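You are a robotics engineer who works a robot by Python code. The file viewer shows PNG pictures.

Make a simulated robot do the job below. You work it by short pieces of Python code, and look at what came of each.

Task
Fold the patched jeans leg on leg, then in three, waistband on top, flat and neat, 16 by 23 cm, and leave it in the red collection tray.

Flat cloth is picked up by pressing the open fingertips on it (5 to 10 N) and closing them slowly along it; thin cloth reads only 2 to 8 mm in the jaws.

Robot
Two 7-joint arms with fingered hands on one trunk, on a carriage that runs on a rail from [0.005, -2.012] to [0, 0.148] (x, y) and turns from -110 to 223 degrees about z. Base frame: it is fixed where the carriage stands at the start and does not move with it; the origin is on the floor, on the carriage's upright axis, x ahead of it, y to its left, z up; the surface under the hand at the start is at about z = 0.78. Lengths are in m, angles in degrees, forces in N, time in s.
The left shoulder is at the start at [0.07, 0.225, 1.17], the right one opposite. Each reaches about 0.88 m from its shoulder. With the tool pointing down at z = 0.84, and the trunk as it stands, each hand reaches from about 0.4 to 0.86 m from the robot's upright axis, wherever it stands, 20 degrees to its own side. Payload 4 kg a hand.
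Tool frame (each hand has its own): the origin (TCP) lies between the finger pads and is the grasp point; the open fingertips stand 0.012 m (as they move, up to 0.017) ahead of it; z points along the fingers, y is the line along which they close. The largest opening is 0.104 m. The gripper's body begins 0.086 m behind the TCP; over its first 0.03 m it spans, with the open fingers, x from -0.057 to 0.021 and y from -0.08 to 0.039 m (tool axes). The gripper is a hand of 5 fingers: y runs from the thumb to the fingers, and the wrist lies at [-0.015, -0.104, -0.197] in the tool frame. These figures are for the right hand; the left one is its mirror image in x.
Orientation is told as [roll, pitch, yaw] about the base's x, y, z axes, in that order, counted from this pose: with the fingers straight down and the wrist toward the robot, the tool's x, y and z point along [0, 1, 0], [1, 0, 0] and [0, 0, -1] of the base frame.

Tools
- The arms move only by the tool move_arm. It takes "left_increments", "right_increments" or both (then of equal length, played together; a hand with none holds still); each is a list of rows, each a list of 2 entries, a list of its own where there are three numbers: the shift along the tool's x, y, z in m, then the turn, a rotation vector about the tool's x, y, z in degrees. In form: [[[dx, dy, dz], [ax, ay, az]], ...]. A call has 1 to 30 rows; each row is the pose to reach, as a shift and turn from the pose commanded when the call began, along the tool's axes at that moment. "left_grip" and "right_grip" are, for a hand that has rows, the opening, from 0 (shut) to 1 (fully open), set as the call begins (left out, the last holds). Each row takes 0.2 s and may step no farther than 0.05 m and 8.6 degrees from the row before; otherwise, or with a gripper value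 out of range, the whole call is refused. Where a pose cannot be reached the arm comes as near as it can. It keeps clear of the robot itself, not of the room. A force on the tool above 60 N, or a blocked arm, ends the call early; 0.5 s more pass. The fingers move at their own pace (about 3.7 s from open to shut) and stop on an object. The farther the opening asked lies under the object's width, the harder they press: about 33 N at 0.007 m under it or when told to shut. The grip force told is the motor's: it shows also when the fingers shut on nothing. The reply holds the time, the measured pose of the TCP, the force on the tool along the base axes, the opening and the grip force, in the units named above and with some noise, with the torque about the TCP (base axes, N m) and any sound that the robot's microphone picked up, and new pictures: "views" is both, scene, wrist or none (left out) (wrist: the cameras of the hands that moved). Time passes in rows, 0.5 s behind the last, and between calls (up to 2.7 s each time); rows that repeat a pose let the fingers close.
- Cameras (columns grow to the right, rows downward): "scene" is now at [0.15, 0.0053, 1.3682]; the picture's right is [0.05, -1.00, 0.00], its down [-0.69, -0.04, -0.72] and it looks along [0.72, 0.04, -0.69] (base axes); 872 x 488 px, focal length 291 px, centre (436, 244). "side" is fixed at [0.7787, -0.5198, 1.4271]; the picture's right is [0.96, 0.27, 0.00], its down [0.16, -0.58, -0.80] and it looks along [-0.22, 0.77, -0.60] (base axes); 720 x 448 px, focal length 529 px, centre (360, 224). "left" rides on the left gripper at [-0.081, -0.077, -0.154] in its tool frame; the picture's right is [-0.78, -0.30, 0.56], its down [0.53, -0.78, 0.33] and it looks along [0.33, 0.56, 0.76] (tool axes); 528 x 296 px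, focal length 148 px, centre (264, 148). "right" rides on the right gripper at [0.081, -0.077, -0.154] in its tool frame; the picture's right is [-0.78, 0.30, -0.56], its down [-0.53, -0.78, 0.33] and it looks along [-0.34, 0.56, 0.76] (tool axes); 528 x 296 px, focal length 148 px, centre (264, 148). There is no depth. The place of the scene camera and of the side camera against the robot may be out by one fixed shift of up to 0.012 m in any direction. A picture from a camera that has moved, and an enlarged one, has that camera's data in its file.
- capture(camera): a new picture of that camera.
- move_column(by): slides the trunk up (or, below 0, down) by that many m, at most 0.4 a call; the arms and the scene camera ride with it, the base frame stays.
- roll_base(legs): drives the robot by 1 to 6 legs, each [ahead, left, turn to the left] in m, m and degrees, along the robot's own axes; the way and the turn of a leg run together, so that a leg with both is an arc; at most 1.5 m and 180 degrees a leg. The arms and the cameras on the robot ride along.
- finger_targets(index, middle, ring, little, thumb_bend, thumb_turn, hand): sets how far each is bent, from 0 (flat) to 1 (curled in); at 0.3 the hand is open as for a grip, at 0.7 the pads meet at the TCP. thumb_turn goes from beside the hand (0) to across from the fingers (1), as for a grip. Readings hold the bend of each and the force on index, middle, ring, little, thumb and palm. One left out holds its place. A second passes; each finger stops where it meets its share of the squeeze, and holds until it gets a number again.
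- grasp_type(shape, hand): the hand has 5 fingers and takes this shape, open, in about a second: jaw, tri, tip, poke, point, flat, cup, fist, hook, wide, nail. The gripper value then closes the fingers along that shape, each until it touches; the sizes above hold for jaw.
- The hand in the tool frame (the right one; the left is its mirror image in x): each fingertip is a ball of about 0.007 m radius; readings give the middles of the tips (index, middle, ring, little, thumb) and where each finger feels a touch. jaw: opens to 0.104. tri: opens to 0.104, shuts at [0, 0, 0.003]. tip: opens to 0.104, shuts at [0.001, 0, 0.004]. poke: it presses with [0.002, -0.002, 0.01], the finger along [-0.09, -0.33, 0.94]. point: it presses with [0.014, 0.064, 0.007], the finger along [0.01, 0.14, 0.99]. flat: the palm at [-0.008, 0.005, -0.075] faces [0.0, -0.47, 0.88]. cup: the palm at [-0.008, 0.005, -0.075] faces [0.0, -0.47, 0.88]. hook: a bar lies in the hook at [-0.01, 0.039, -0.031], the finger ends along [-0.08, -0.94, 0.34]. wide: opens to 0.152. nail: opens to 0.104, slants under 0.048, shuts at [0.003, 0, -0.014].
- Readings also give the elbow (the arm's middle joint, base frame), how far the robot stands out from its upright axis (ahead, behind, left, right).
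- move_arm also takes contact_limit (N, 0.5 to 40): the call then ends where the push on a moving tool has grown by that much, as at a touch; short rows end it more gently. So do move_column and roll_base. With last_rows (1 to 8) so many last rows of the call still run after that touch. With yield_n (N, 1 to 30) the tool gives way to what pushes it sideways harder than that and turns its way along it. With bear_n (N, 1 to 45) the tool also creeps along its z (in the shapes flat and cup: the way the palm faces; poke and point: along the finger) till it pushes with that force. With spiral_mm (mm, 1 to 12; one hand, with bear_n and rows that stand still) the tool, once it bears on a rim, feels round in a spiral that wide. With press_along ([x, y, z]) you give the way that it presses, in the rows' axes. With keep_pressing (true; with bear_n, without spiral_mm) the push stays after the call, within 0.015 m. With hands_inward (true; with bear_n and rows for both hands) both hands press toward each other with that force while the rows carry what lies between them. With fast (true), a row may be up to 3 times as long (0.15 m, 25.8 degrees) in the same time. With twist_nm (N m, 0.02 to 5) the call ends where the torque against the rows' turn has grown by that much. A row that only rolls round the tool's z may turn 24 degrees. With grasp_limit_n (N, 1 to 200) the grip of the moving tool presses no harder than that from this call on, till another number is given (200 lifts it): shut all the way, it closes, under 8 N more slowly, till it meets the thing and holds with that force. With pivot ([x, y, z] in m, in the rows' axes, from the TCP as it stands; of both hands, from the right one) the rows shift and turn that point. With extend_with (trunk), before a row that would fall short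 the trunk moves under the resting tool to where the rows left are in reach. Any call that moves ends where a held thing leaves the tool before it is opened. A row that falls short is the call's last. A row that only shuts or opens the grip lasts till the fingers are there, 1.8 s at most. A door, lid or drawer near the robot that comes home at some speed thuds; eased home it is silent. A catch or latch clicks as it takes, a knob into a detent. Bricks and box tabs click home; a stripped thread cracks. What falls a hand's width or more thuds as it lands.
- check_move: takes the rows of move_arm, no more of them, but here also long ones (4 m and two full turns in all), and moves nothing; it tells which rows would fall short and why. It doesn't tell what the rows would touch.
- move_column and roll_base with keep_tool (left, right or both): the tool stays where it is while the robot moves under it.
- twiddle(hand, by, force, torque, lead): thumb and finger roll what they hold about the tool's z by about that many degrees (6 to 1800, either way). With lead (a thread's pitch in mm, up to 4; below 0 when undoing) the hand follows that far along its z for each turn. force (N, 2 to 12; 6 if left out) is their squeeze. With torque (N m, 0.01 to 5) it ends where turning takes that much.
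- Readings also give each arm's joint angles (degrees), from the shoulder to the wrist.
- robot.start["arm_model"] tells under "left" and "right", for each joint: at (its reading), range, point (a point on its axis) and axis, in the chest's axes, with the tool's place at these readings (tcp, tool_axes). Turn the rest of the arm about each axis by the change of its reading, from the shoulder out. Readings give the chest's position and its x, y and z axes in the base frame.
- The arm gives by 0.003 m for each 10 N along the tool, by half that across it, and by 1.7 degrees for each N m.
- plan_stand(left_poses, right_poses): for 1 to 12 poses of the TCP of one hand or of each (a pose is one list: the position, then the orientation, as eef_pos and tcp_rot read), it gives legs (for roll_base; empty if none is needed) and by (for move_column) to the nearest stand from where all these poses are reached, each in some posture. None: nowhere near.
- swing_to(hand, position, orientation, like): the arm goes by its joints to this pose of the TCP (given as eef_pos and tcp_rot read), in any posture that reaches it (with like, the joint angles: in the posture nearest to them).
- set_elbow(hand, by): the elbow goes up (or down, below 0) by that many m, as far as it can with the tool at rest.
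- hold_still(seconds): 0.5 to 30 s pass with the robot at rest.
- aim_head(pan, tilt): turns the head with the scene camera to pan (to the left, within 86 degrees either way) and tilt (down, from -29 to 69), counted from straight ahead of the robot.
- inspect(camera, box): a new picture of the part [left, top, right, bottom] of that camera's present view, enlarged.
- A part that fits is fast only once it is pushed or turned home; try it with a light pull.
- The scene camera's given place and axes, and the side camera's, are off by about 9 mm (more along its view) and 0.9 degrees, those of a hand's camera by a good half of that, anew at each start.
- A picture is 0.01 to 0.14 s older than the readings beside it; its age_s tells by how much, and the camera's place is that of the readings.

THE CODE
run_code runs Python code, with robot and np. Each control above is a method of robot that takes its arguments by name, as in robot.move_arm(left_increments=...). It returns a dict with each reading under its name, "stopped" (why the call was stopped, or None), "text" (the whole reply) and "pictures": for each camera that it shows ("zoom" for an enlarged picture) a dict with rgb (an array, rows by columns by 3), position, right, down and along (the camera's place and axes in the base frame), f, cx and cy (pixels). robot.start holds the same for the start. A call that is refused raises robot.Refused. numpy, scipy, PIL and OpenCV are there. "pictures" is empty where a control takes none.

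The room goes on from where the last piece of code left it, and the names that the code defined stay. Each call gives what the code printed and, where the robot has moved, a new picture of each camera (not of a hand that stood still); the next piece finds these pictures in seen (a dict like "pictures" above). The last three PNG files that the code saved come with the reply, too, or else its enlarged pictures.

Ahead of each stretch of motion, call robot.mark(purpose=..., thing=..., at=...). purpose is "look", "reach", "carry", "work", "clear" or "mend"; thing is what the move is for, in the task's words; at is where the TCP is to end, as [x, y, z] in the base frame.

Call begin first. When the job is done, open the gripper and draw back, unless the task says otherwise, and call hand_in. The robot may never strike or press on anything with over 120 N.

Request:
begin()

```text
The code runs in /workdir/runs/start0.
time_s: 0.0
left_eef_pos: [0.4734, 0.4079, 1.0558]
left_tcp_rot: [0.0, 0.0, 0.0]
left_ft_force: [0.0, 0.0, 0.0]
left_moment: [0.0, 0.0, 0.0]
left_gripper_width: 0.1035
left_finger_force: 0.1
left_shape: jaw
left_bend: [0.3, 0.3, 0.3, 0.3, 0.3, 0.97]
left_finger forces: [0.0, 0.0, 0.0, 0.0, 0.1, 0.1]
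left_fingertips: [[-0.0059, 0.0591, 0.0025], [0.0116, 0.0588, 0.0043], [0.0283, 0.0602, -0.0001], [0.043, 0.0569, -0.019], [0.0, -0.0595, 0.0024]]
left_joint angles: [22.5, 74.5, 3.2, 119.3, 71.1, -87.4, 27.4]
left_elbow: [0.123, 0.553, 1.094]
right_eef_pos: [0.5098, -0.1053, 0.9989]
right_tcp_rot: [0.1, 0.0, 0.1]
right_ft_force: [0.0, 0.0, 0.0]
right_moment: [0.0, 0.0, 0.0]
right_gripper_width: 0.1037
right_finger_force: 0.1
right_shape: jaw
right_bend: [0.3, 0.3, 0.3, 0.3, 0.3, 0.97]
right_finger forces: [0.0, 0.0, 0.1, 0.1, 0.1, 0.0]
right_fingertips: [[0.006, 0.0574, 0.0034], [-0.0106, 0.0592, 0.0038], [-0.0284, 0.0592, 0.0007], [-0.0434, 0.0567, -0.0186], [-0.0003, -0.0593, 0.0027]]
right_joint angles: [77.1, 38.9, -70.4, 122.7, -129.3, 96.9, -105.6]
right_elbow: [0.341, -0.424, 1.114]
trunk travel left (down, up): [-0.665, 0.275]
robot x, y, heading: [-0.0021, -0.0019, -0.2]
stands out: [0.59, 0.23, 0.63, 2.23]
chest position: [-0.0, -0.0, 1.1697]
chest axes: [[1.0, 0.0, 0.0], [0.0, 1.0, 0.0], [0.0, 0.0, 1.0]]
head pan, tilt: [3.0, 43.8]
at 0 s; pictures: scene, right, left, side
```

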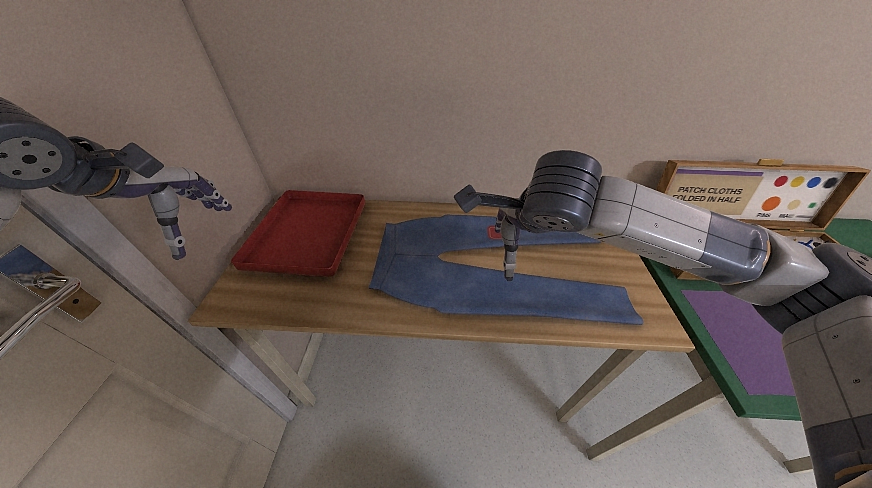

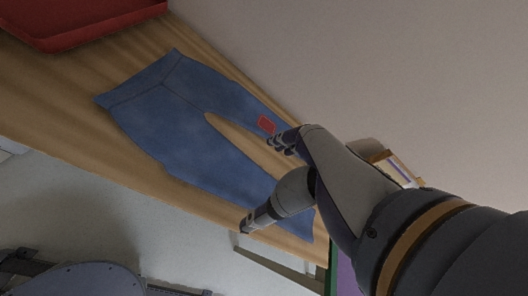

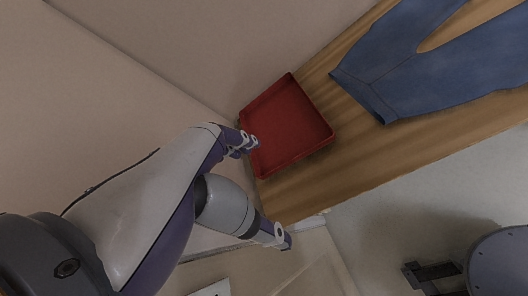

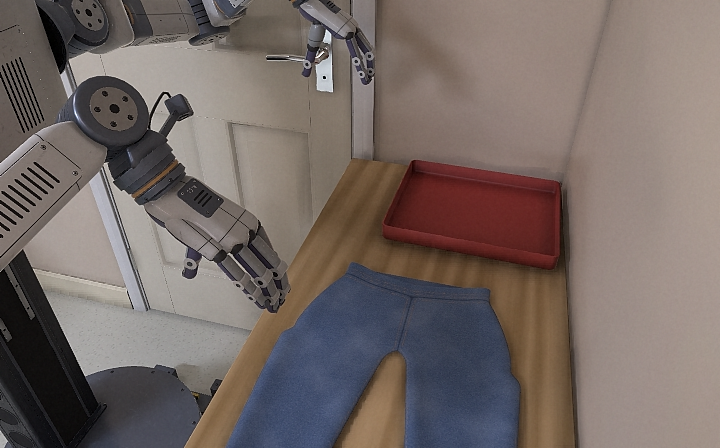

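```python
import numpy as np, json
from PIL import Image
s=robot.start
print(s.keys())
for k,p in s['pictures'].items():
    print(k,{a:(b if a!='rgb' else b.shape) for a,b in p.items()})
print(s['arm_model'])
r=robot.inspect(camera='scene',box=[340,180,680,360])
print(r.keys()); 
z=r['pictures']['zoom']; print({a:(b if a!='rgb' else b.shape) for a,b in z.items()})
Image.fromarray(z['rgb']).save('z1.png')
r=robot.inspect(camera='scene',box=[180,160,440,340])
Image.fromarray(r['pictures']['zoom']['rgb']).save('z2.png')
r=robot.inspect(camera='side',box=[200,140,600,448])
Image.fromarray(r['pictures']['zoom']['rgb']).save('z3.png')
```

```text
dict_keys(['stopped', 'text', 'time_s', 'left_eef_pos', 'left_tcp_rot', 'left_ft_force', 'left_moment', 'left_gripper_width', 'left_finger_force', 'left_shape', 'left_bend', 'left_finger forces', 'left_fingertips', 'left_joint angles', 'left_elbow', 'right_eef_pos', 'right_tcp_rot', 'right_ft_force', 'right_moment', 'right_gripper_width', 'right_finger_force', 'right_shape', 'right_bend', 'right_finger forces', 'right_fingertips', 'right_joint angles', 'right_elbow', 'trunk travel left (down, up)', 'robot x, y, heading', 'stands out', 'chest position', 'chest axes', 'head pan, tilt', 'pictures', 'arm_model'])
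scene {'position': array([0.15  , 0.0053, 1.3682]), 'right': array([ 0.0523, -0.9986,  0.    ]), 'down': array([-0.6918, -0.0362, -0.7212]), 'along': array([ 0.7202,  0.0377, -0.6927]), 'f': 291.3, 'cx': 436.0, 'cy': 244.0, 'age_s': 0.048, 'rgb': (488, 872, 3)}
right {'position': array([ 0.4337, -0.0234,  1.1527]), 'right': array([ 0.2975, -0.777 ,  0.5549]), 'down': array([-0.7759, -0.5354, -0.3338]), 'along': array([ 0.5564, -0.3312, -0.7621]), 'f': 148.1, 'cx': 264.0, 'cy': 148.0, 'age_s': 0.048, 'rgb': (296, 528, 3)}
left {'position': array([0.3961, 0.3268, 1.21  ]), 'right': array([-0.2955, -0.7757, -0.5577]), 'down': array([-0.7776,  0.5345, -0.3314]), 'along': array([ 0.5551,  0.3356, -0.7611]), 'f': 148.1, 'cx': 264.0, 'cy': 148.0, 'age_s': 0.03, 'rgb': (296, 528, 3)}
side {'position': array([ 0.7787, -0.5198,  1.4271]), 'right': array([0.9621, 0.2727, 0.    ]), 'down': array([ 0.1642, -0.579 , -0.7986]), 'along': array([-0.2178,  0.7683, -0.6019]), 'f': 529.3, 'cx': 360.0, 'cy': 224.0, 'age_s': 0.028, 'rgb': (448, 720, 3)}
{'left': {'at': [22.45, 74.5, 3.18, 119.35, 71.14, -87.35, 27.38], 'range': [[-66.0, 170.0], [-23.0, 147.0], [-147.0, 147.0], [2.0, 144.0], [-164.0, 164.0], [-115.0, 115.0], [-172.0, 172.0]], 'point': [[0.07, 0.155, 0.0], [0.07, 0.225, 0.0], [0.0804, 0.3233, -0.0252], [0.1227, 0.5529, -0.0754], [0.2088, 0.5228, -0.0246], [0.369, 0.4229, 0.0835], [0.4021, 0.4229, 0.0395]], 'axis': [[0.0, -1.0, 0.0], [0.9242, 0.0, 0.3819], [-0.1021, -0.9636, 0.247], [0.4188, -0.2668, -0.868], [-0.7365, 0.4593, -0.4966], [-0.3673, -0.888, -0.2766], [-0.6014, 0.0, 0.7989]], 'slides': [False, False, False, False, False, False, False], 'tcp': [0.4734, 0.4079, -0.1138], 'tool_axes': [[-0.0001, 1.0, 0.0], [1.0, 0.0001, -0.0005], [-0.0005, 0.0, -1.0]]}, 'right': {'at':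 [77.07, 38.91, -70.38, 122.67, -129.32, 96.95, -105.58], 'range': [[-66.0, 170.0], [-23.0, 147.0], [-147.0, 147.0], [2.0, 144.0], [-164.0, 164.0], [-115.0, 115.0], [-172.0, 172.0]], 'point': [[0.07, -0.155, 0.0], [0.07, -0.225, 0.0], [0.1473, -0.2891, -0.0178], [0.3409, -0.4239, -0.0553], [0.375, -0.3286, -0.0297], [0.4053, -0.1206, 0.0265], [0.4384, -0.1205, -0.0175]], 'axis': [[0.0, -1.0, 0.0], [-0.2237, 0.0, -0.9747], [0.7585, -0.628, -0.1741], [0.0052, -0.2613, 0.9653], [0.1392, 0.9561, 0.258], [-0.7694, 0.2685, -0.5796], [0.602, 0.0014, -0.7985]], 'slides': [False, False, False, False, False, False, False], 'tcp': [0.5097, -0.1053, -0.1708], 'tool_axes': [[-0.001, 1.0, 0.001], [1.0, 0.001, 0.0002], [0.0002, 0.001, -1.0]]}}
dict_keys(['stopped', 'text', '2.56 times; it has an f, cx and cy of its own', 'pictures'])
{'position': array([0.15  , 0.0053, 1.3682]), 'right': array([ 0.0523, -0.9986,  0.    ]), 'down': array([-0.6918, -0.0362, -0.7212]), 'along': array([ 0.7202,  0.0377, -0.6927]), 'f': 747.1, 'cx': 246.2, 'cy': 177.3, 'age_s': 0.048, 'rgb': (488, 872, 3)}
at 0 s; pictures: z1.png, z2.png, z3.png
```

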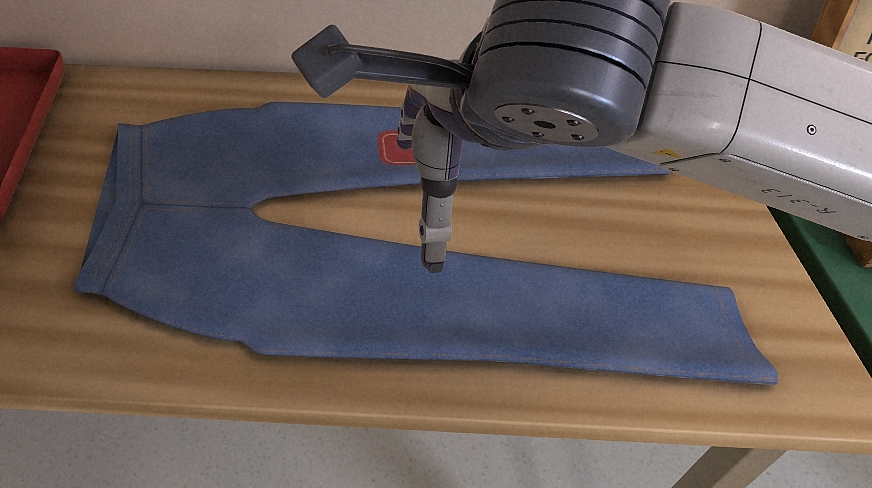

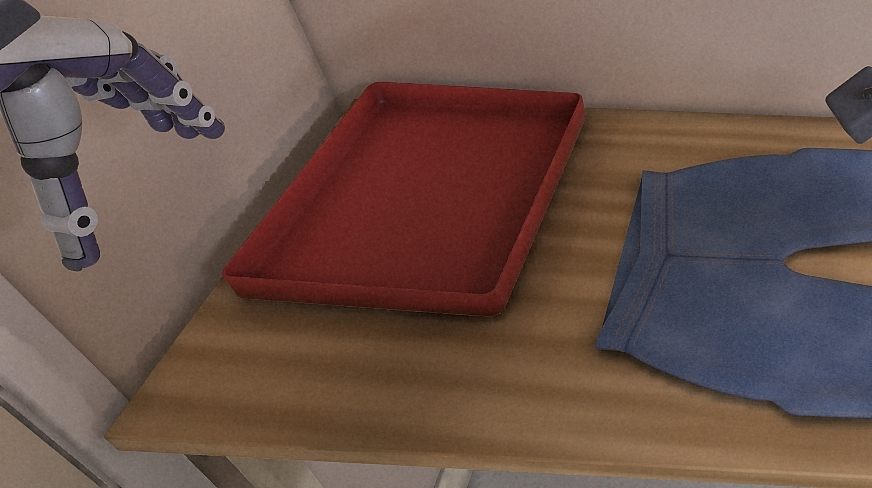

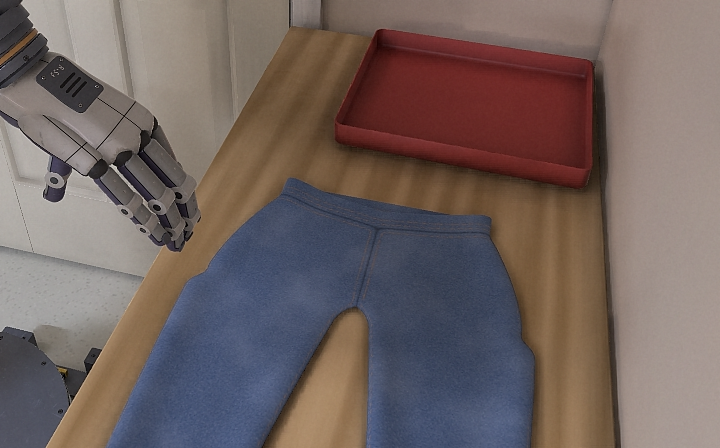

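```python
import cv2
from PIL import ImageDraw
def ray(p,u,v):
    d=np.array(p['along'])+np.array(p['right'])*(u-p['cx'])/p['f']+np.array(p['down'])*(v-p['cy'])/p['f']
    return np.array(p['position']),d/np.linalg.norm(d)
def hit(p,u,v,z=0.78):
    o,d=ray(p,u,v); return o+d*(z-o[2])/d[2]
def proj(p,P):
    P=np.asarray(P,float)-np.array(p['position'])
    w=P@np.array(p['along'])
    return np.stack([p['cx']+p['f']*(P@np.array(p['right']))/w,p['cy']+p['f']*(P@np.array(p['down']))/w],-1)
def tri(obs):
    A=np.zeros((3,3));b=np.zeros(3)
    for p,u,v in obs:
        o,d=ray(p,u,v);M=np.eye(3)-np.outer(d,d);A+=M;b+=M@o
    X=np.linalg.solve(A,b)
    return X,[np.linalg.norm(np.cross(X-ray(p,u,v)[0],ray(p,u,v)[1])) for p,u,v in obs]
def ortho(p,z=0.78,xr=(0.35,0.95),yr=(-0.65,0.65),res=0.001,grid=True,name=None):
    # image: up = +x, left = +y
    xs=np.arange(xr[1],xr[0],-res); ys=np.arange(yr[1],yr[0],-res)
    X,Y=np.meshgrid(xs,ys,indexing='ij')
    P=np.stack([X,Y,np.full_like(X,z)],-1)
    uv=proj(p,P).astype(np.float32)
    w=(P-np.array(p['position']))@np.array(p['along'])
    uv[w<0.01]=-100
    im=cv2.remap(np.ascontiguousarray(p['rgb']),uv[...,0]-0.5,uv[...,1]-0.5,cv2.INTER_CUBIC)
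    im=np.clip((im/255.)**0.75*255*1.15,0,255).astype(np.uint8)
    I=Image.fromarray(im)
    if grid:
        d=ImageDraw.Draw(I,'RGBA')
        for x in np.arange(np.ceil(xr[0]/0.05)*0.05,xr[1],0.05):
            r=(xr[1]-x)/res; d.line([(0,r),(I.width,r)],fill=(255,255,255,60)); d.text((2,r),f'{x:.2f}',fill=(255,255,0,255))
        for y in np.arange(np.ceil(yr[0]/0.05)*0.05,yr[1],0.05):
            c=(yr[1]-y)/res; d.line([(c,0),(c,I.height)],fill=(255,255,255,60)); d.text((c+2,2),f'{y:.2f}',fill=(255,255,0,255))
    if name: I.save(name)
    return I
P0=s['pictures']
z1=robot.inspect(camera='scene',box=[200,140,720,400])['pictures']['zoom']
ortho(z1,name='o1.png'); ortho(P0['side'],name='o2.png'); ortho(P0['right'],name='o3.png')
```

```text
at 0 s; pictures: o1.png, o2.png, o3.png
```

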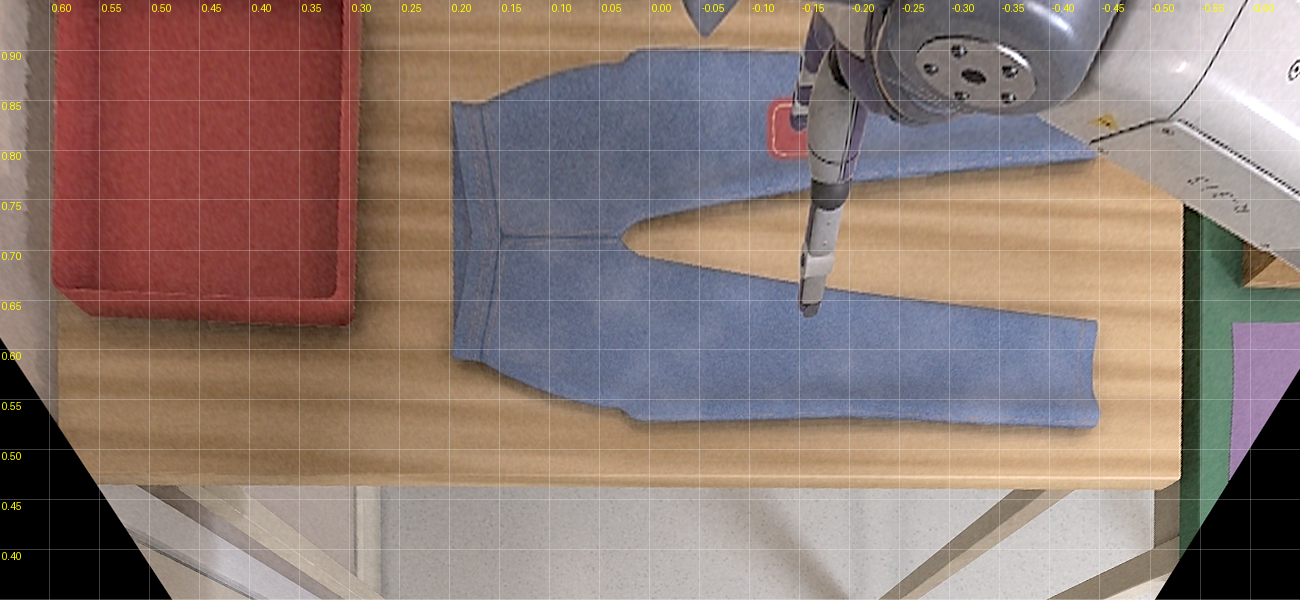

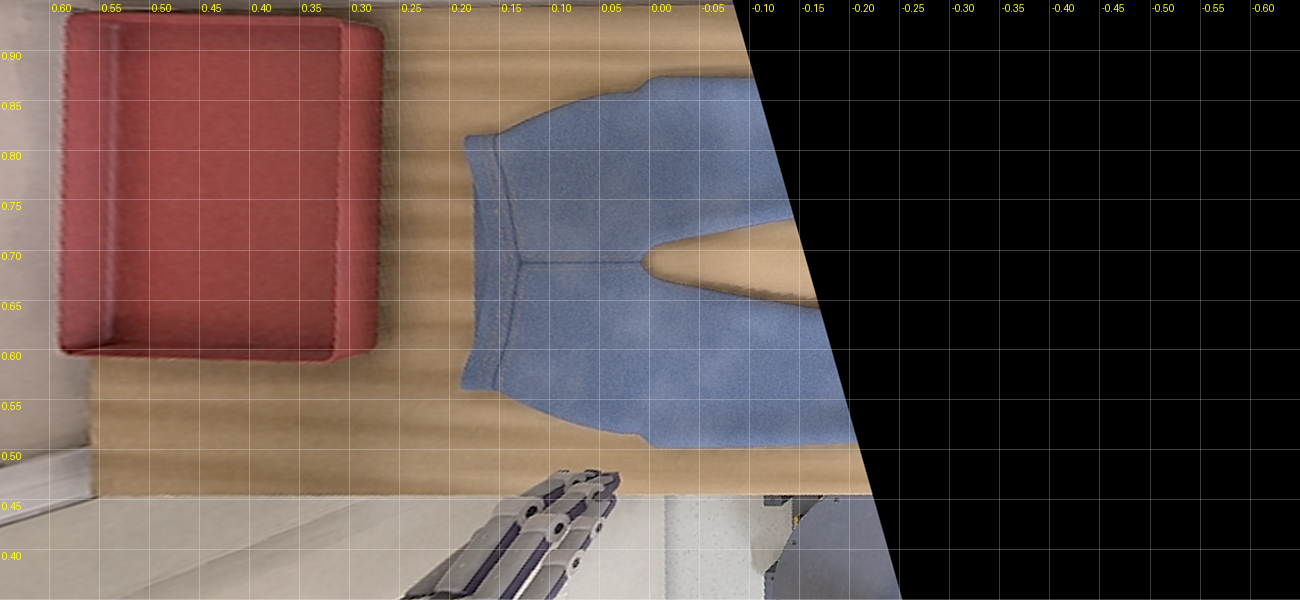

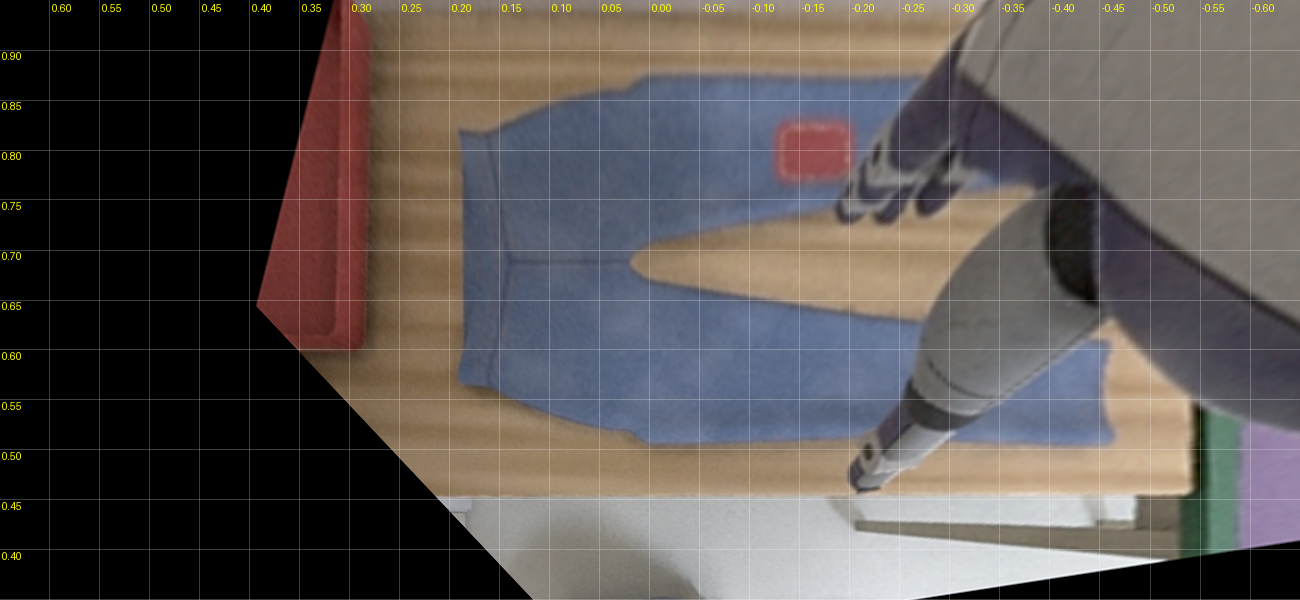

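```python
Z={}
def zoom(cam,box,name=None,gain=True):
    p=robot.inspect(camera=cam,box=box)['pictures']['zoom']
    if name:
        im=p['rgb']
        if gain: im=np.clip((im/255.)**0.75*255*1.15,0,255).astype(np.uint8)
        Image.fromarray(im).save(name)
    return p
Z['sc_waist']=zoom('scene',[350,205,510,325],'z1.png')
Z['sc_hem']=zoom('scene',[540,230,700,350],'z2.png')
Z['sd_waist']=zoom('side',[270,245,530,400],'z3.png')
```

```text
at 0 s; pictures: z1.png, z2.png, z3.png
```

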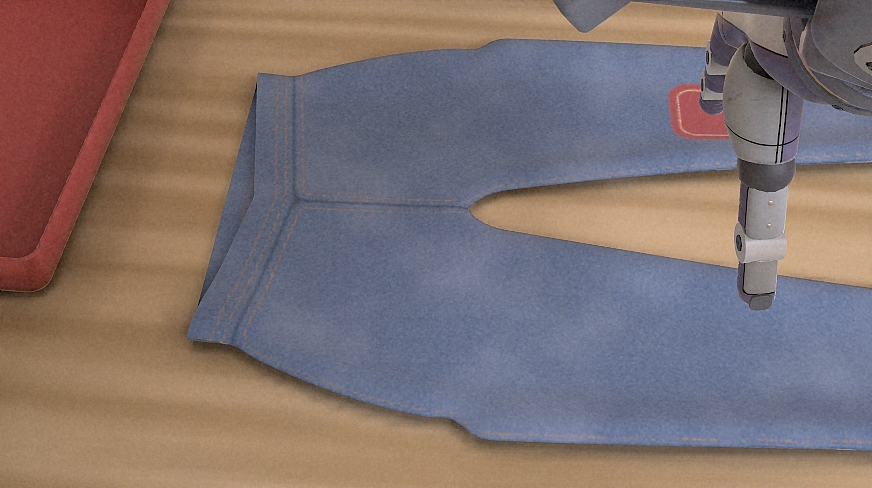

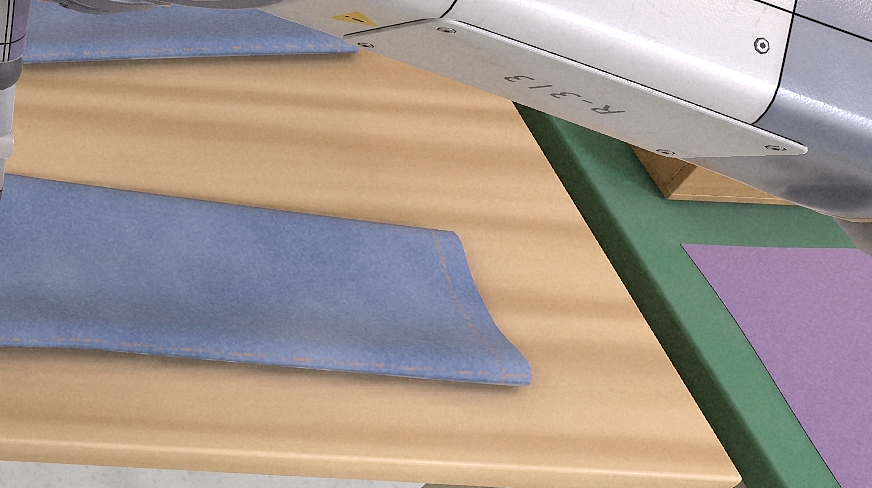

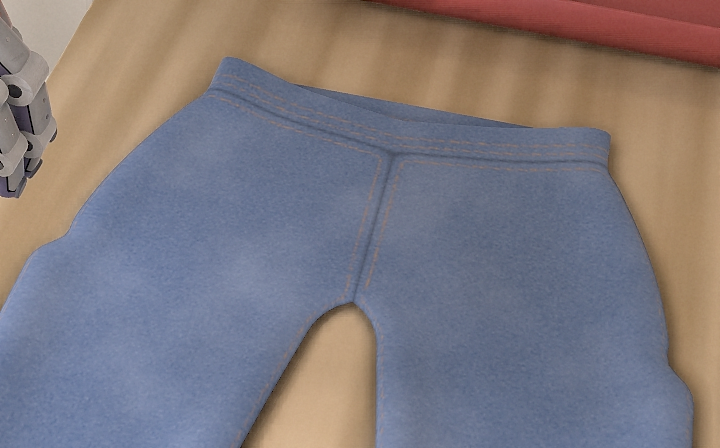

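```python
Z['l_a']=zoom('left',[225,20,455,190],'z1.png')
Z['r_a']=zoom('right',[70,20,330,250],'z2.png')
Z['sd_tray']=zoom('side',[335,140,585,290],'z3.png')
for k in Z: print(k,Z[k]['rgb'].shape,Z[k]['f'],Z[k]['cx'],Z[k]['cy'])
```

```text
sc_waist (488, 872, 3) 1184.7 460.4 158.6
sc_hem (488, 872, 3) 1184.7 -312.3 56.9
sd_waist (448, 720, 3) 1465.8 249.2 -48.8
l_a (296, 528, 3) 257.9 131.7 222.9
r_a (296, 528, 3) 190.6 339.8 164.7
sd_tray (448, 720, 3) 1524.5 72.0 249.9
at 0 s; pictures: z1.png, z2.png, z3.png
```

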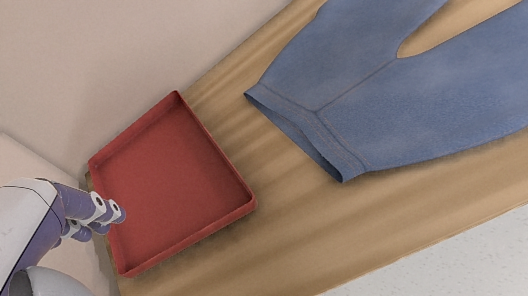

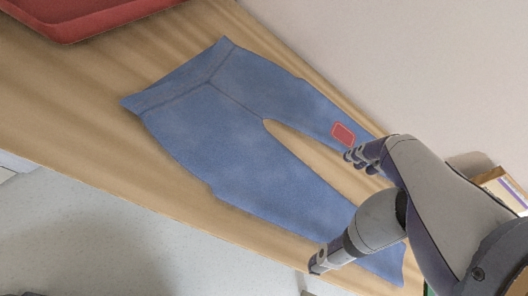

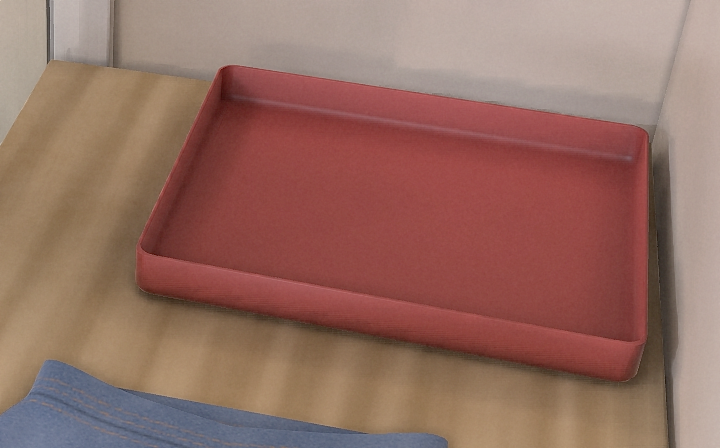

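```python
from scipy.spatial.transform import Rotation as Rot
R0=np.array([[0,1,0],[1,0,0],[0,0,-1.]]).T
def Rof(rpy): return Rot.from_euler('xyz',rpy,degrees=True).as_matrix()@R0
def rpyof(R): return Rot.from_matrix(R@R0.T).as_euler('xyz',degrees=True)
def tips(r,h):
    R=Rof(r[h+'_tcp_rot']); return np.array(r[h+'_eef_pos'])+np.array(r[h+'_fingertips'])@R.T
def draw(p,pts,name,rad=None,gain=True):
    im=p['rgb']
    if gain: im=np.clip((im/255.)**0.75*255*1.15,0,255).astype(np.uint8)
    I=Image.fromarray(im); d=ImageDraw.Draw(I)
    for P in pts:
        u,v=proj(p,P); w=(np.array(P)-p['position'])@p['along']
        rr=3 if rad is None else rad*p['f']/w
        d.ellipse([u-rr,v-rr,u+rr,v+rr],outline=(0,255,0))
    I.save(name)
T=np.vstack([tips(s,'left'),tips(s,'right')]); print(T.round(4))
Z['sc_lh']=zoom('scene',[130,160,300,280]); draw(Z['sc_lh'],T,'z1.png',0.007)
Z['sd_rh']=zoom('side',[160,220,330,330]); draw(Z['sd_rh'],T,'z2.png',0.007)
Z['sd_lh']=zoom('side',[270,10,420,100]); draw(Z['sd_lh'],T,'z3.png',0.007)
```

```text
[[ 0.5325  0.402   1.0533]
 [ 0.5322  0.4195  1.0515]
 [ 0.5336  0.4362  1.0559]
 [ 0.5303  0.4509  1.0748]
 [ 0.4139  0.4079  1.0534]
 [ 0.5672 -0.0992  0.9955]
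 [ 0.569  -0.1158  0.9951]
 [ 0.569  -0.1336  0.9982]
 [ 0.5666 -0.1486  1.0174]
 [ 0.4505 -0.1057  0.9962]]
at 0 s; pictures: z1.png, z2.png, z3.png
```

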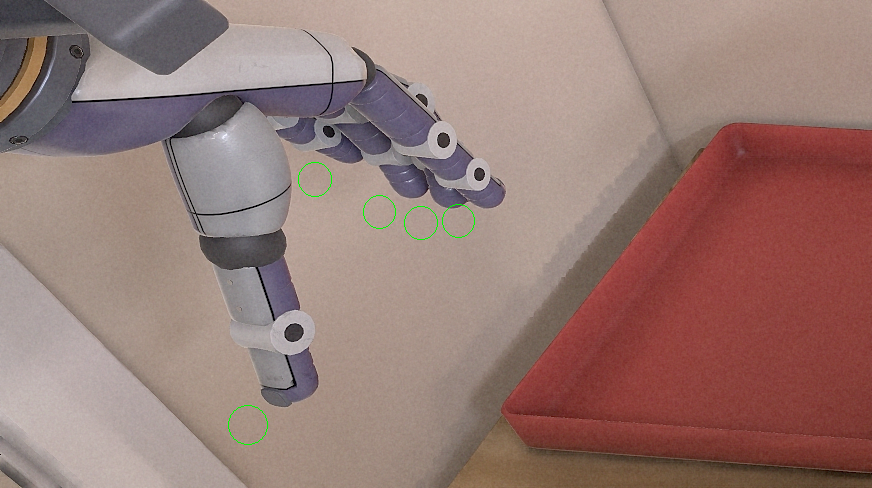

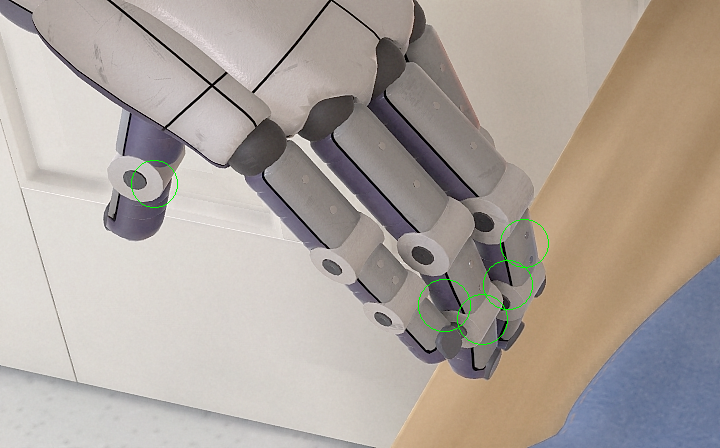

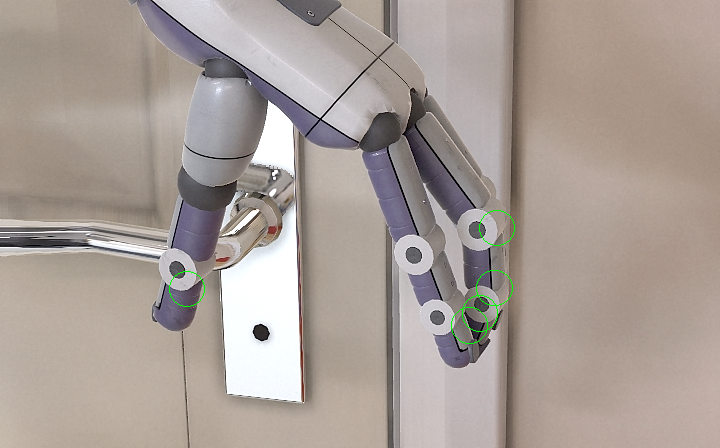

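```python
from scipy.optimize import least_squares
def corr(p,c):
    # c: shift (cam axes), rotvec (cam axes, deg)
    A=np.array([p['right'],p['down'],p['along']]).T
    A2=A@Rot.from_rotvec(c[3:],degrees=True).as_matrix()
    q=dict(p); q['position']=np.array(p['position'])+A@c[:3]; q['right'],q['down'],q['along']=A2.T
    return q
camof={'sc':'scene','sd':'side','l':'left','r':'right'}
LM={'T':[('sc_waist',298,199),('sd_waist',391,154),('l_a',314,113),('r_a',209,81)],
'crotch':[('sc_waist',469,208),('sd_waist',354,302),('l_a',396,58),('r_a',263,118)],
'wn':[('sc_waist',189,337),('sd_waist',224,57),('l_a',343,181),('r_a',120,102)],
'wf':[('sc_waist',258,73),('sd_waist',610,132),('l_a',245,94),('r_a',225,36)],
't_nr':[('sd_tray',139,250),('l_a',255,199)],
't_fr':[('sd_tray',644,341),('l_a',177,90)],
't_nl':[('sd_tray',224,67),('l_a',122,276),('sc_lh',502,410)],
't_fl':[('sd_tray',648,129),('l_a',88,162),('sc_lh',726,124)],
'hem_no':[('sc_hem',530,380),('r_a',403,287)],
'patch1':[('sc_waist',673,88),('r_a',338,120)],
'patch2':[('sc_waist',675,135),('r_a',330,133)],
}
FIX=[('sc_lh',487,190,T[0]),('sc_lh',448,190,T[1]),('sc_lh',408,180,T[2]),('sc_lh',346,147,T[3]),('sc_lh',296,380,T[4]),('sc_waist',758,290,T[9]),
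('sd_rh',135,215,T[9]),('sd_rh',425,342,T[8]),('sd_lh',175,312,T[4]),('sd_lh',456,349,T[0]),('l_a',118,214,T[0]),('r_a',317,265,T[9]),('r_a',349,157,T[5])]
cams=['scene','side','left','right']; names=list(LM)
def unpack(x): return {c:x[6*i:6*i+6] for i,c in enumerate(cams)},{n:x[24+3*i:27+3*i] for i,n in enumerate(names)}
def res(x):
    C,L=unpack(x); out=[]
    for c in cams:
        k=1 if c in('scene','side') else 0.55
        out+=list(C[c][:3]/(0.007*k))+list(C[c][3:]/(0.6*k))
    for n in names:
        for z,u,v in LM[n]:
            p=corr(Z[z],C[camof[z.split('_')[0]]]); w=(L[n]-p['position'])@p['along']
            out+=list((proj(p,L[n])-[u,v])*w/p['f']/0.002)
    for z,u,v,P in FIX:
        p=corr(Z[z],C[camof[z.split('_')[0]]]); w=(P-p['position'])@p['along']
        out+=list((proj(p,P)-[u,v])*w/p['f']/0.0015)
    return np.array(out)
x0=np.r_[np.zeros(24),np.concatenate([tri([(Z[z],u,v) for z,u,v in LM[n]])[0] for n in names])]
sol=least_squares(res,x0,loss='soft_l1'); CAL,L=unpack(sol.x)
for c in cams: print(c,CAL[c].round(4))
for n in names: print(n,L[n].round(4))
print(np.abs(res(sol.x)).max(), np.sqrt((res(sol.x)**2).mean()))
ortho(corr(z1,CAL['scene']),z=0.785,xr=(0.4,1.0),name='o1.png'); ortho(corr(P0['side'],CAL['side']),z=0.785,xr=(0.4,1.0),name='o2.png'); ortho(corr(P0['left'],CAL['left']),z=0.785,xr=(0.4,1.0),name='o3.png')
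```

```text
scene [ 3.000e-04  7.200e-03 -2.070e-02 -4.678e-01  2.373e-01 -6.705e-01]
side [ 0.0027 -0.0049  0.006   0.3206  0.1006  0.0599]
left [-2.000e-04 -6.000e-03  9.800e-03  2.195e-01 -6.200e-03 -1.318e-01]
right [ 0.0014 -0.0008 -0.0042  0.0591 -0.2091 -0.0789]
T [0.6892 0.1422 0.7844]
crotch [0.6901 0.0239 0.7831]
wn [0.5639 0.1888 0.7918]
wf [0.8144 0.1911 0.7883]
t_nr [0.5993 0.293  0.8137]
t_fr [0.9244 0.2833 0.8149]
t_nl [0.6067 0.5562 0.8119]
t_fl [0.9345 0.5529 0.8111]
hem_no [ 0.5062 -0.4548  0.7879]
patch1 [ 0.8347 -0.1283  0.7775]
patch2 [ 0.767  -0.1221  0.7891]
2.9609858592297225 0.6197505473992208
at 0 s; pictures: o1.png, o2.png, o3.png
```

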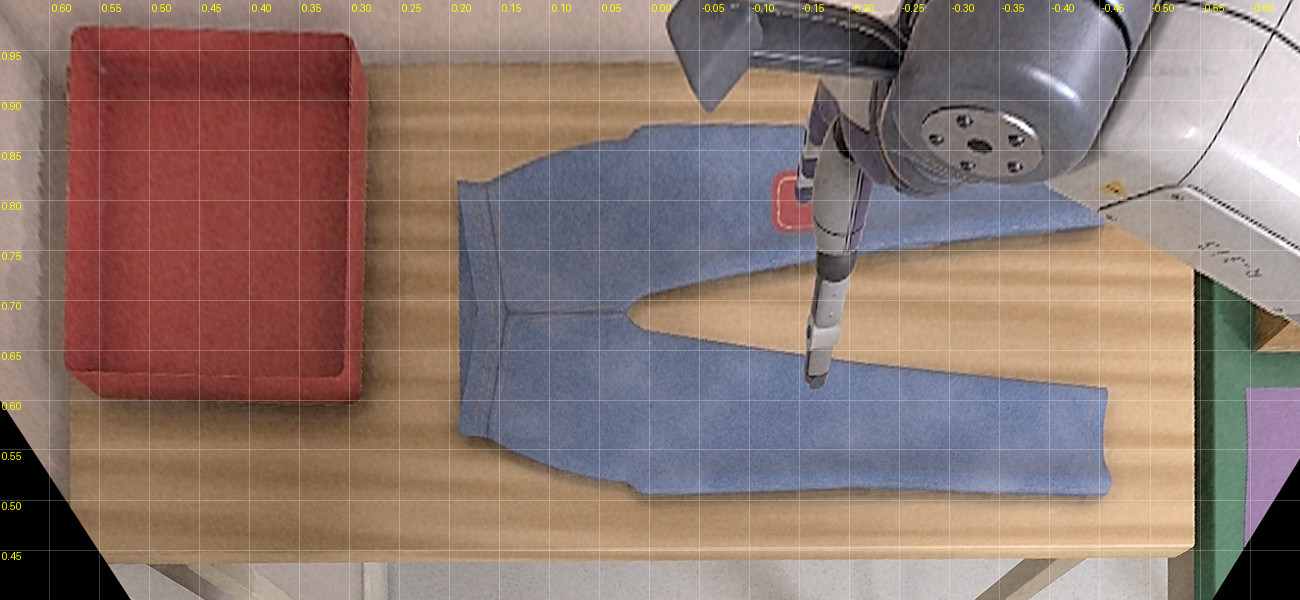

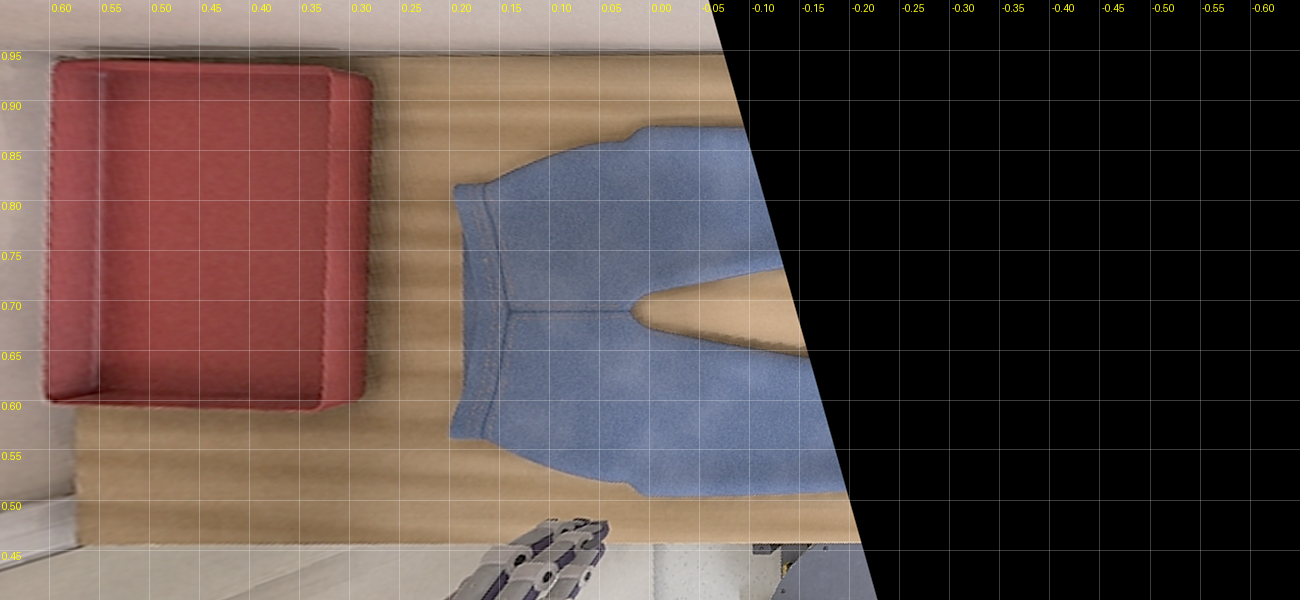

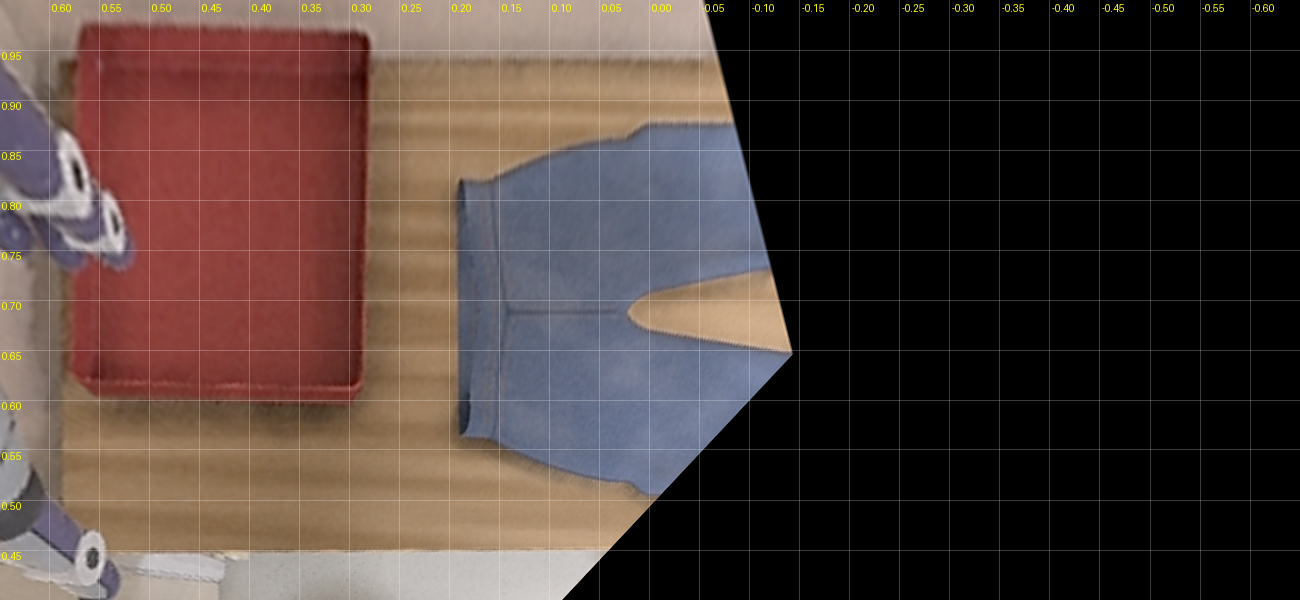

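```python
AM=s['arm_model']
def fk(h,q,full=False):
    m=AM[h]; R=np.eye(3); t=np.zeros(3); pts=[]
    for i in range(7):
        p=np.array(m['point'][i]); a=np.array(m['axis'][i]); a=a/np.linalg.norm(a)
        pts.append(R@p+t)
        Ri=Rot.from_rotvec(a*np.radians(q[i]-m['at'][i])).as_matrix()
        t=t+R@(p-Ri@p); R=R@Ri
    P=R@np.array(m['tcp'])+t; Rt=R@np.array(m['tool_axes']).T
    return (P,Rt,np.array(pts)) if full else (P,Rt)
def chestT(y,head,z,x=0): return np.array([x,y,z]),Rot.from_euler('z',head,degrees=True).as_matrix()
def ik(h,P,R,ch,q0,w=0.0003):
    c,Rc=ch; Pl=Rc.T@(np.array(P)-c); Rl=Rc.T@R
    rg=np.array(AM[h]['range'],float); q0=np.clip(np.array(q0,float),rg[:,0]+2.1,rg[:,1]-2.1)
    def f(q):
        p,r=fk(h,q); return np.r_[(p-Pl)*10,Rot.from_matrix(r@Rl.T).as_rotvec()*2,w*np.radians(q-q0)*30]
    o=least_squares(f,q0,bounds=(rg[:,0]+2,rg[:,1]-2),max_nfev=60)
    p,r,pts=fk(h,o.x,True)
    return o.x,np.linalg.norm(p-Pl),np.degrees(np.linalg.norm(Rot.from_matrix(r@Rl.T).as_rotvec())),pts@Rc.T+c
for h in('left','right'):
    p=np.array(AM[h]['point']); print(h,np.linalg.norm(p[3]-p[1]),np.linalg.norm(p[5]-p[3]),np.linalg.norm(p[6]-p[5]))
for pit in(0,-5,-10,-15):
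  for lx,rx in((0.81,0.865),(0.835,0.865)):
    r=robot.plan_stand(left_poses=[[lx,0.13,0.79,0,pit,0]],right_poses=[[rx,-0.425,0.79,0,pit,0]])
    print(pit,lx,rx,r['text'])
# room
sc=corr(P0['scene'],CAL['scene']); sd=corr(P0['side'],CAL['side'])
print('handle rose',tri([(sc,72,285),(sd,323,57)]))
print('handle end',tri([(sc,0,350),(sd,268,57)]))
print('corner',tri([(sc,272,192),(sd,563,181)]))
print('frame at floor',hit(sc,295,418,0),hit(sd,250,330,0),hit(sd,140,308,0))
```

```text
left 0.340559627671866 0.32064450720385024 0.055060058118385616
right 0.3405966969892691 0.3206703759314228 0.05506014892824029
0 0.81 0.865 legs: None
by: None
0 0.835 0.865 legs: None
by: None
-5 0.81 0.865 legs: None
by: None
-5 0.835 0.865 legs: None
by: None
-10 0.81 0.865 legs: None
by: None
-10 0.835 0.865 legs: None
by: None
-15 0.81 0.865 legs: None
by: None
-15 0.835 0.865 legs: None
by: None
handle rose (array([0.38083434, 0.58802646, 1.0137301 ]), [np.float64(0.008260524118058027), np.float64(0.008260524118058261)])
handle end (array([0.26689486, 0.55440608, 1.02195439]), [np.float64(0.00031114652259119926), np.float64(0.00031114652259126274)])
corner (array([0.95048646, 0.61639774, 0.78376581]), [np.float64(0.0063897545123136204), np.float64(0.006389754512313747)])
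frame at floor [0.45951441 0.59763829 0.        ] [0.05496003 0.6192657  0.        ] [-0.38555463  0.60745873  0.        ]
at 0 s; pictures: scene, side
```

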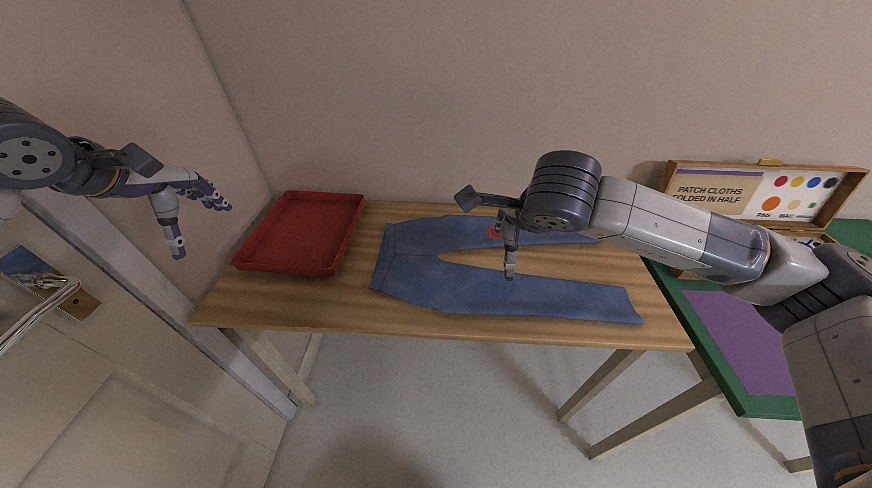

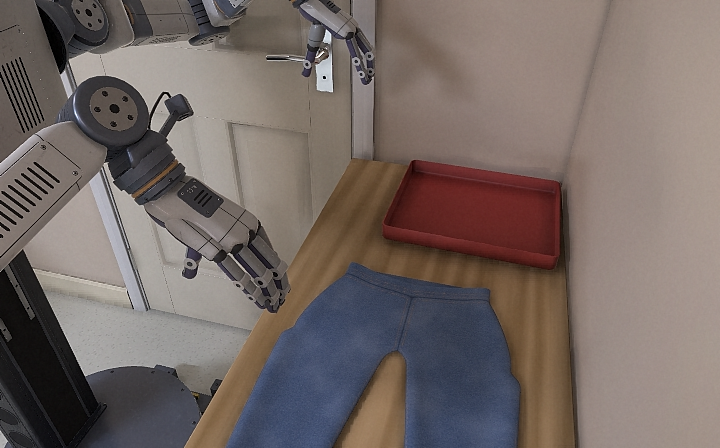

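```python
qL=s['left_joint angles'];qR=s['right_joint angles']
for pit in(-20,-25,-30):
    r=robot.plan_stand(left_poses=[[0.835,0.13,0.79,0,pit,0]],right_poses=[[0.865,-0.425,0.79,0,pit,0]])
    print(pit,r['text'].replace('\n',' '))
for x in (0.78,0.8,0.82,0.84):
    r=robot.plan_stand(left_poses=[[x,0.13,0.79,0,0,0]],right_poses=[[x,-0.425,0.79,0,0,0]])
    print(x,r['text'].replace('\n',' '))
for head in (0,4,8):
  for pit in (0,-5,-10,-15):
    ch=chestT(-0.15,head,0.98)
    a=ik('left',[0.83,0.13,0.79],Rof([0,pit,0]),ch,qL); b=ik('right',[0.865,-0.425,0.79],Rof([0,pit,0]),ch,qR)
    print(head,pit,a[0].round(),round(a[1],4),round(a[2],1),'|',b[0].round(),round(b[1],4),round(b[2],1))
```

```text
-20 legs: None by: None
-25 legs: [[0.0003, -0.1478, 0.0]] by: -0.2
-30 legs: [[0.0003, -0.1478, 0.0]] by: -0.2
0.78 legs: [[0.0003, -0.1478, 0.0]] by: -0.2
0.8 legs: None by: None
0.82 legs: None by: None
0.84 legs: None by: None
0 0 [ 84.  10. -34.  16.  36. -60.  -2.] 0.0001 0.0 | [  91.   14.  -98.   19.  -90.   47. -170.] 0.018 5.6
0 -5 [ 76.  16. -34.  34.  34. -62.   5.] 0.0 0.0 | [  91.   15.  -98.   20.  -90.   44. -170.] 0.0104 3.3
0 -10 [ 71.  19. -33.  44.  33. -60.   9.] 0.0 0.0 | [  90.   16.  -97.   22.  -91.   40. -170.] 0.0031 1.0
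0 -15 [ 67.  22. -35.  51.  32. -56.  13.] 0.0 0.0 | [  82.   20.  -67.   31. -122.   42. -167.] 0.0 0.0
4 0 [ 88.   4. -54.   7.  56. -54.  -3.] 0.0068 1.9 | [  91.   20.  -97.   22.  -90.   49. -170.] 0.0112 3.8
4 -5 [ 82.   7. -34.  19.  35. -56.  -0.] 0.0001 0.0 | [  91.   21.  -97.   24.  -91.   46. -170.] 0.004 1.4
4 -10 [ 75.  12. -35.  34.  33. -56.   6.] 0.0 0.0 | [  82.   24.  -65.   31. -121.   49. -169.] 0.0 0.0
4 -15 [ 71.  15. -36.  43.  32. -53.  10.] 0.0 0.0 | [  80.   29.  -68.   41. -124.   44. -160.] 0.0 0.0
8 0 [ 89.   0. -66.   7.  67. -50.  -2.] 0.0151 4.1 | [  92.   27.  -97.   25.  -90.   51. -170.] 0.0056 2.0
8 -5 [ 88.   0. -62.   7.  63. -47.  -3.] 0.0067 1.8 | [  85.   29.  -70.   30. -115.   53. -170.] 0.0 0.0
8 -10 [ 81.   3. -34.  19.  35. -50.  -0.] 0.0001 0.0 | [  80.   33.  -65.   41. -122.   51. -163.] 0.0 0.0
8 -15 [ 75.   8. -41.  33.  36. -49.   8.] 0.0 0.0 | [  78.   37.  -68.   49. -125.   46. -156.] 0.0 0.0
at 0 s; pictures: scene, side
```

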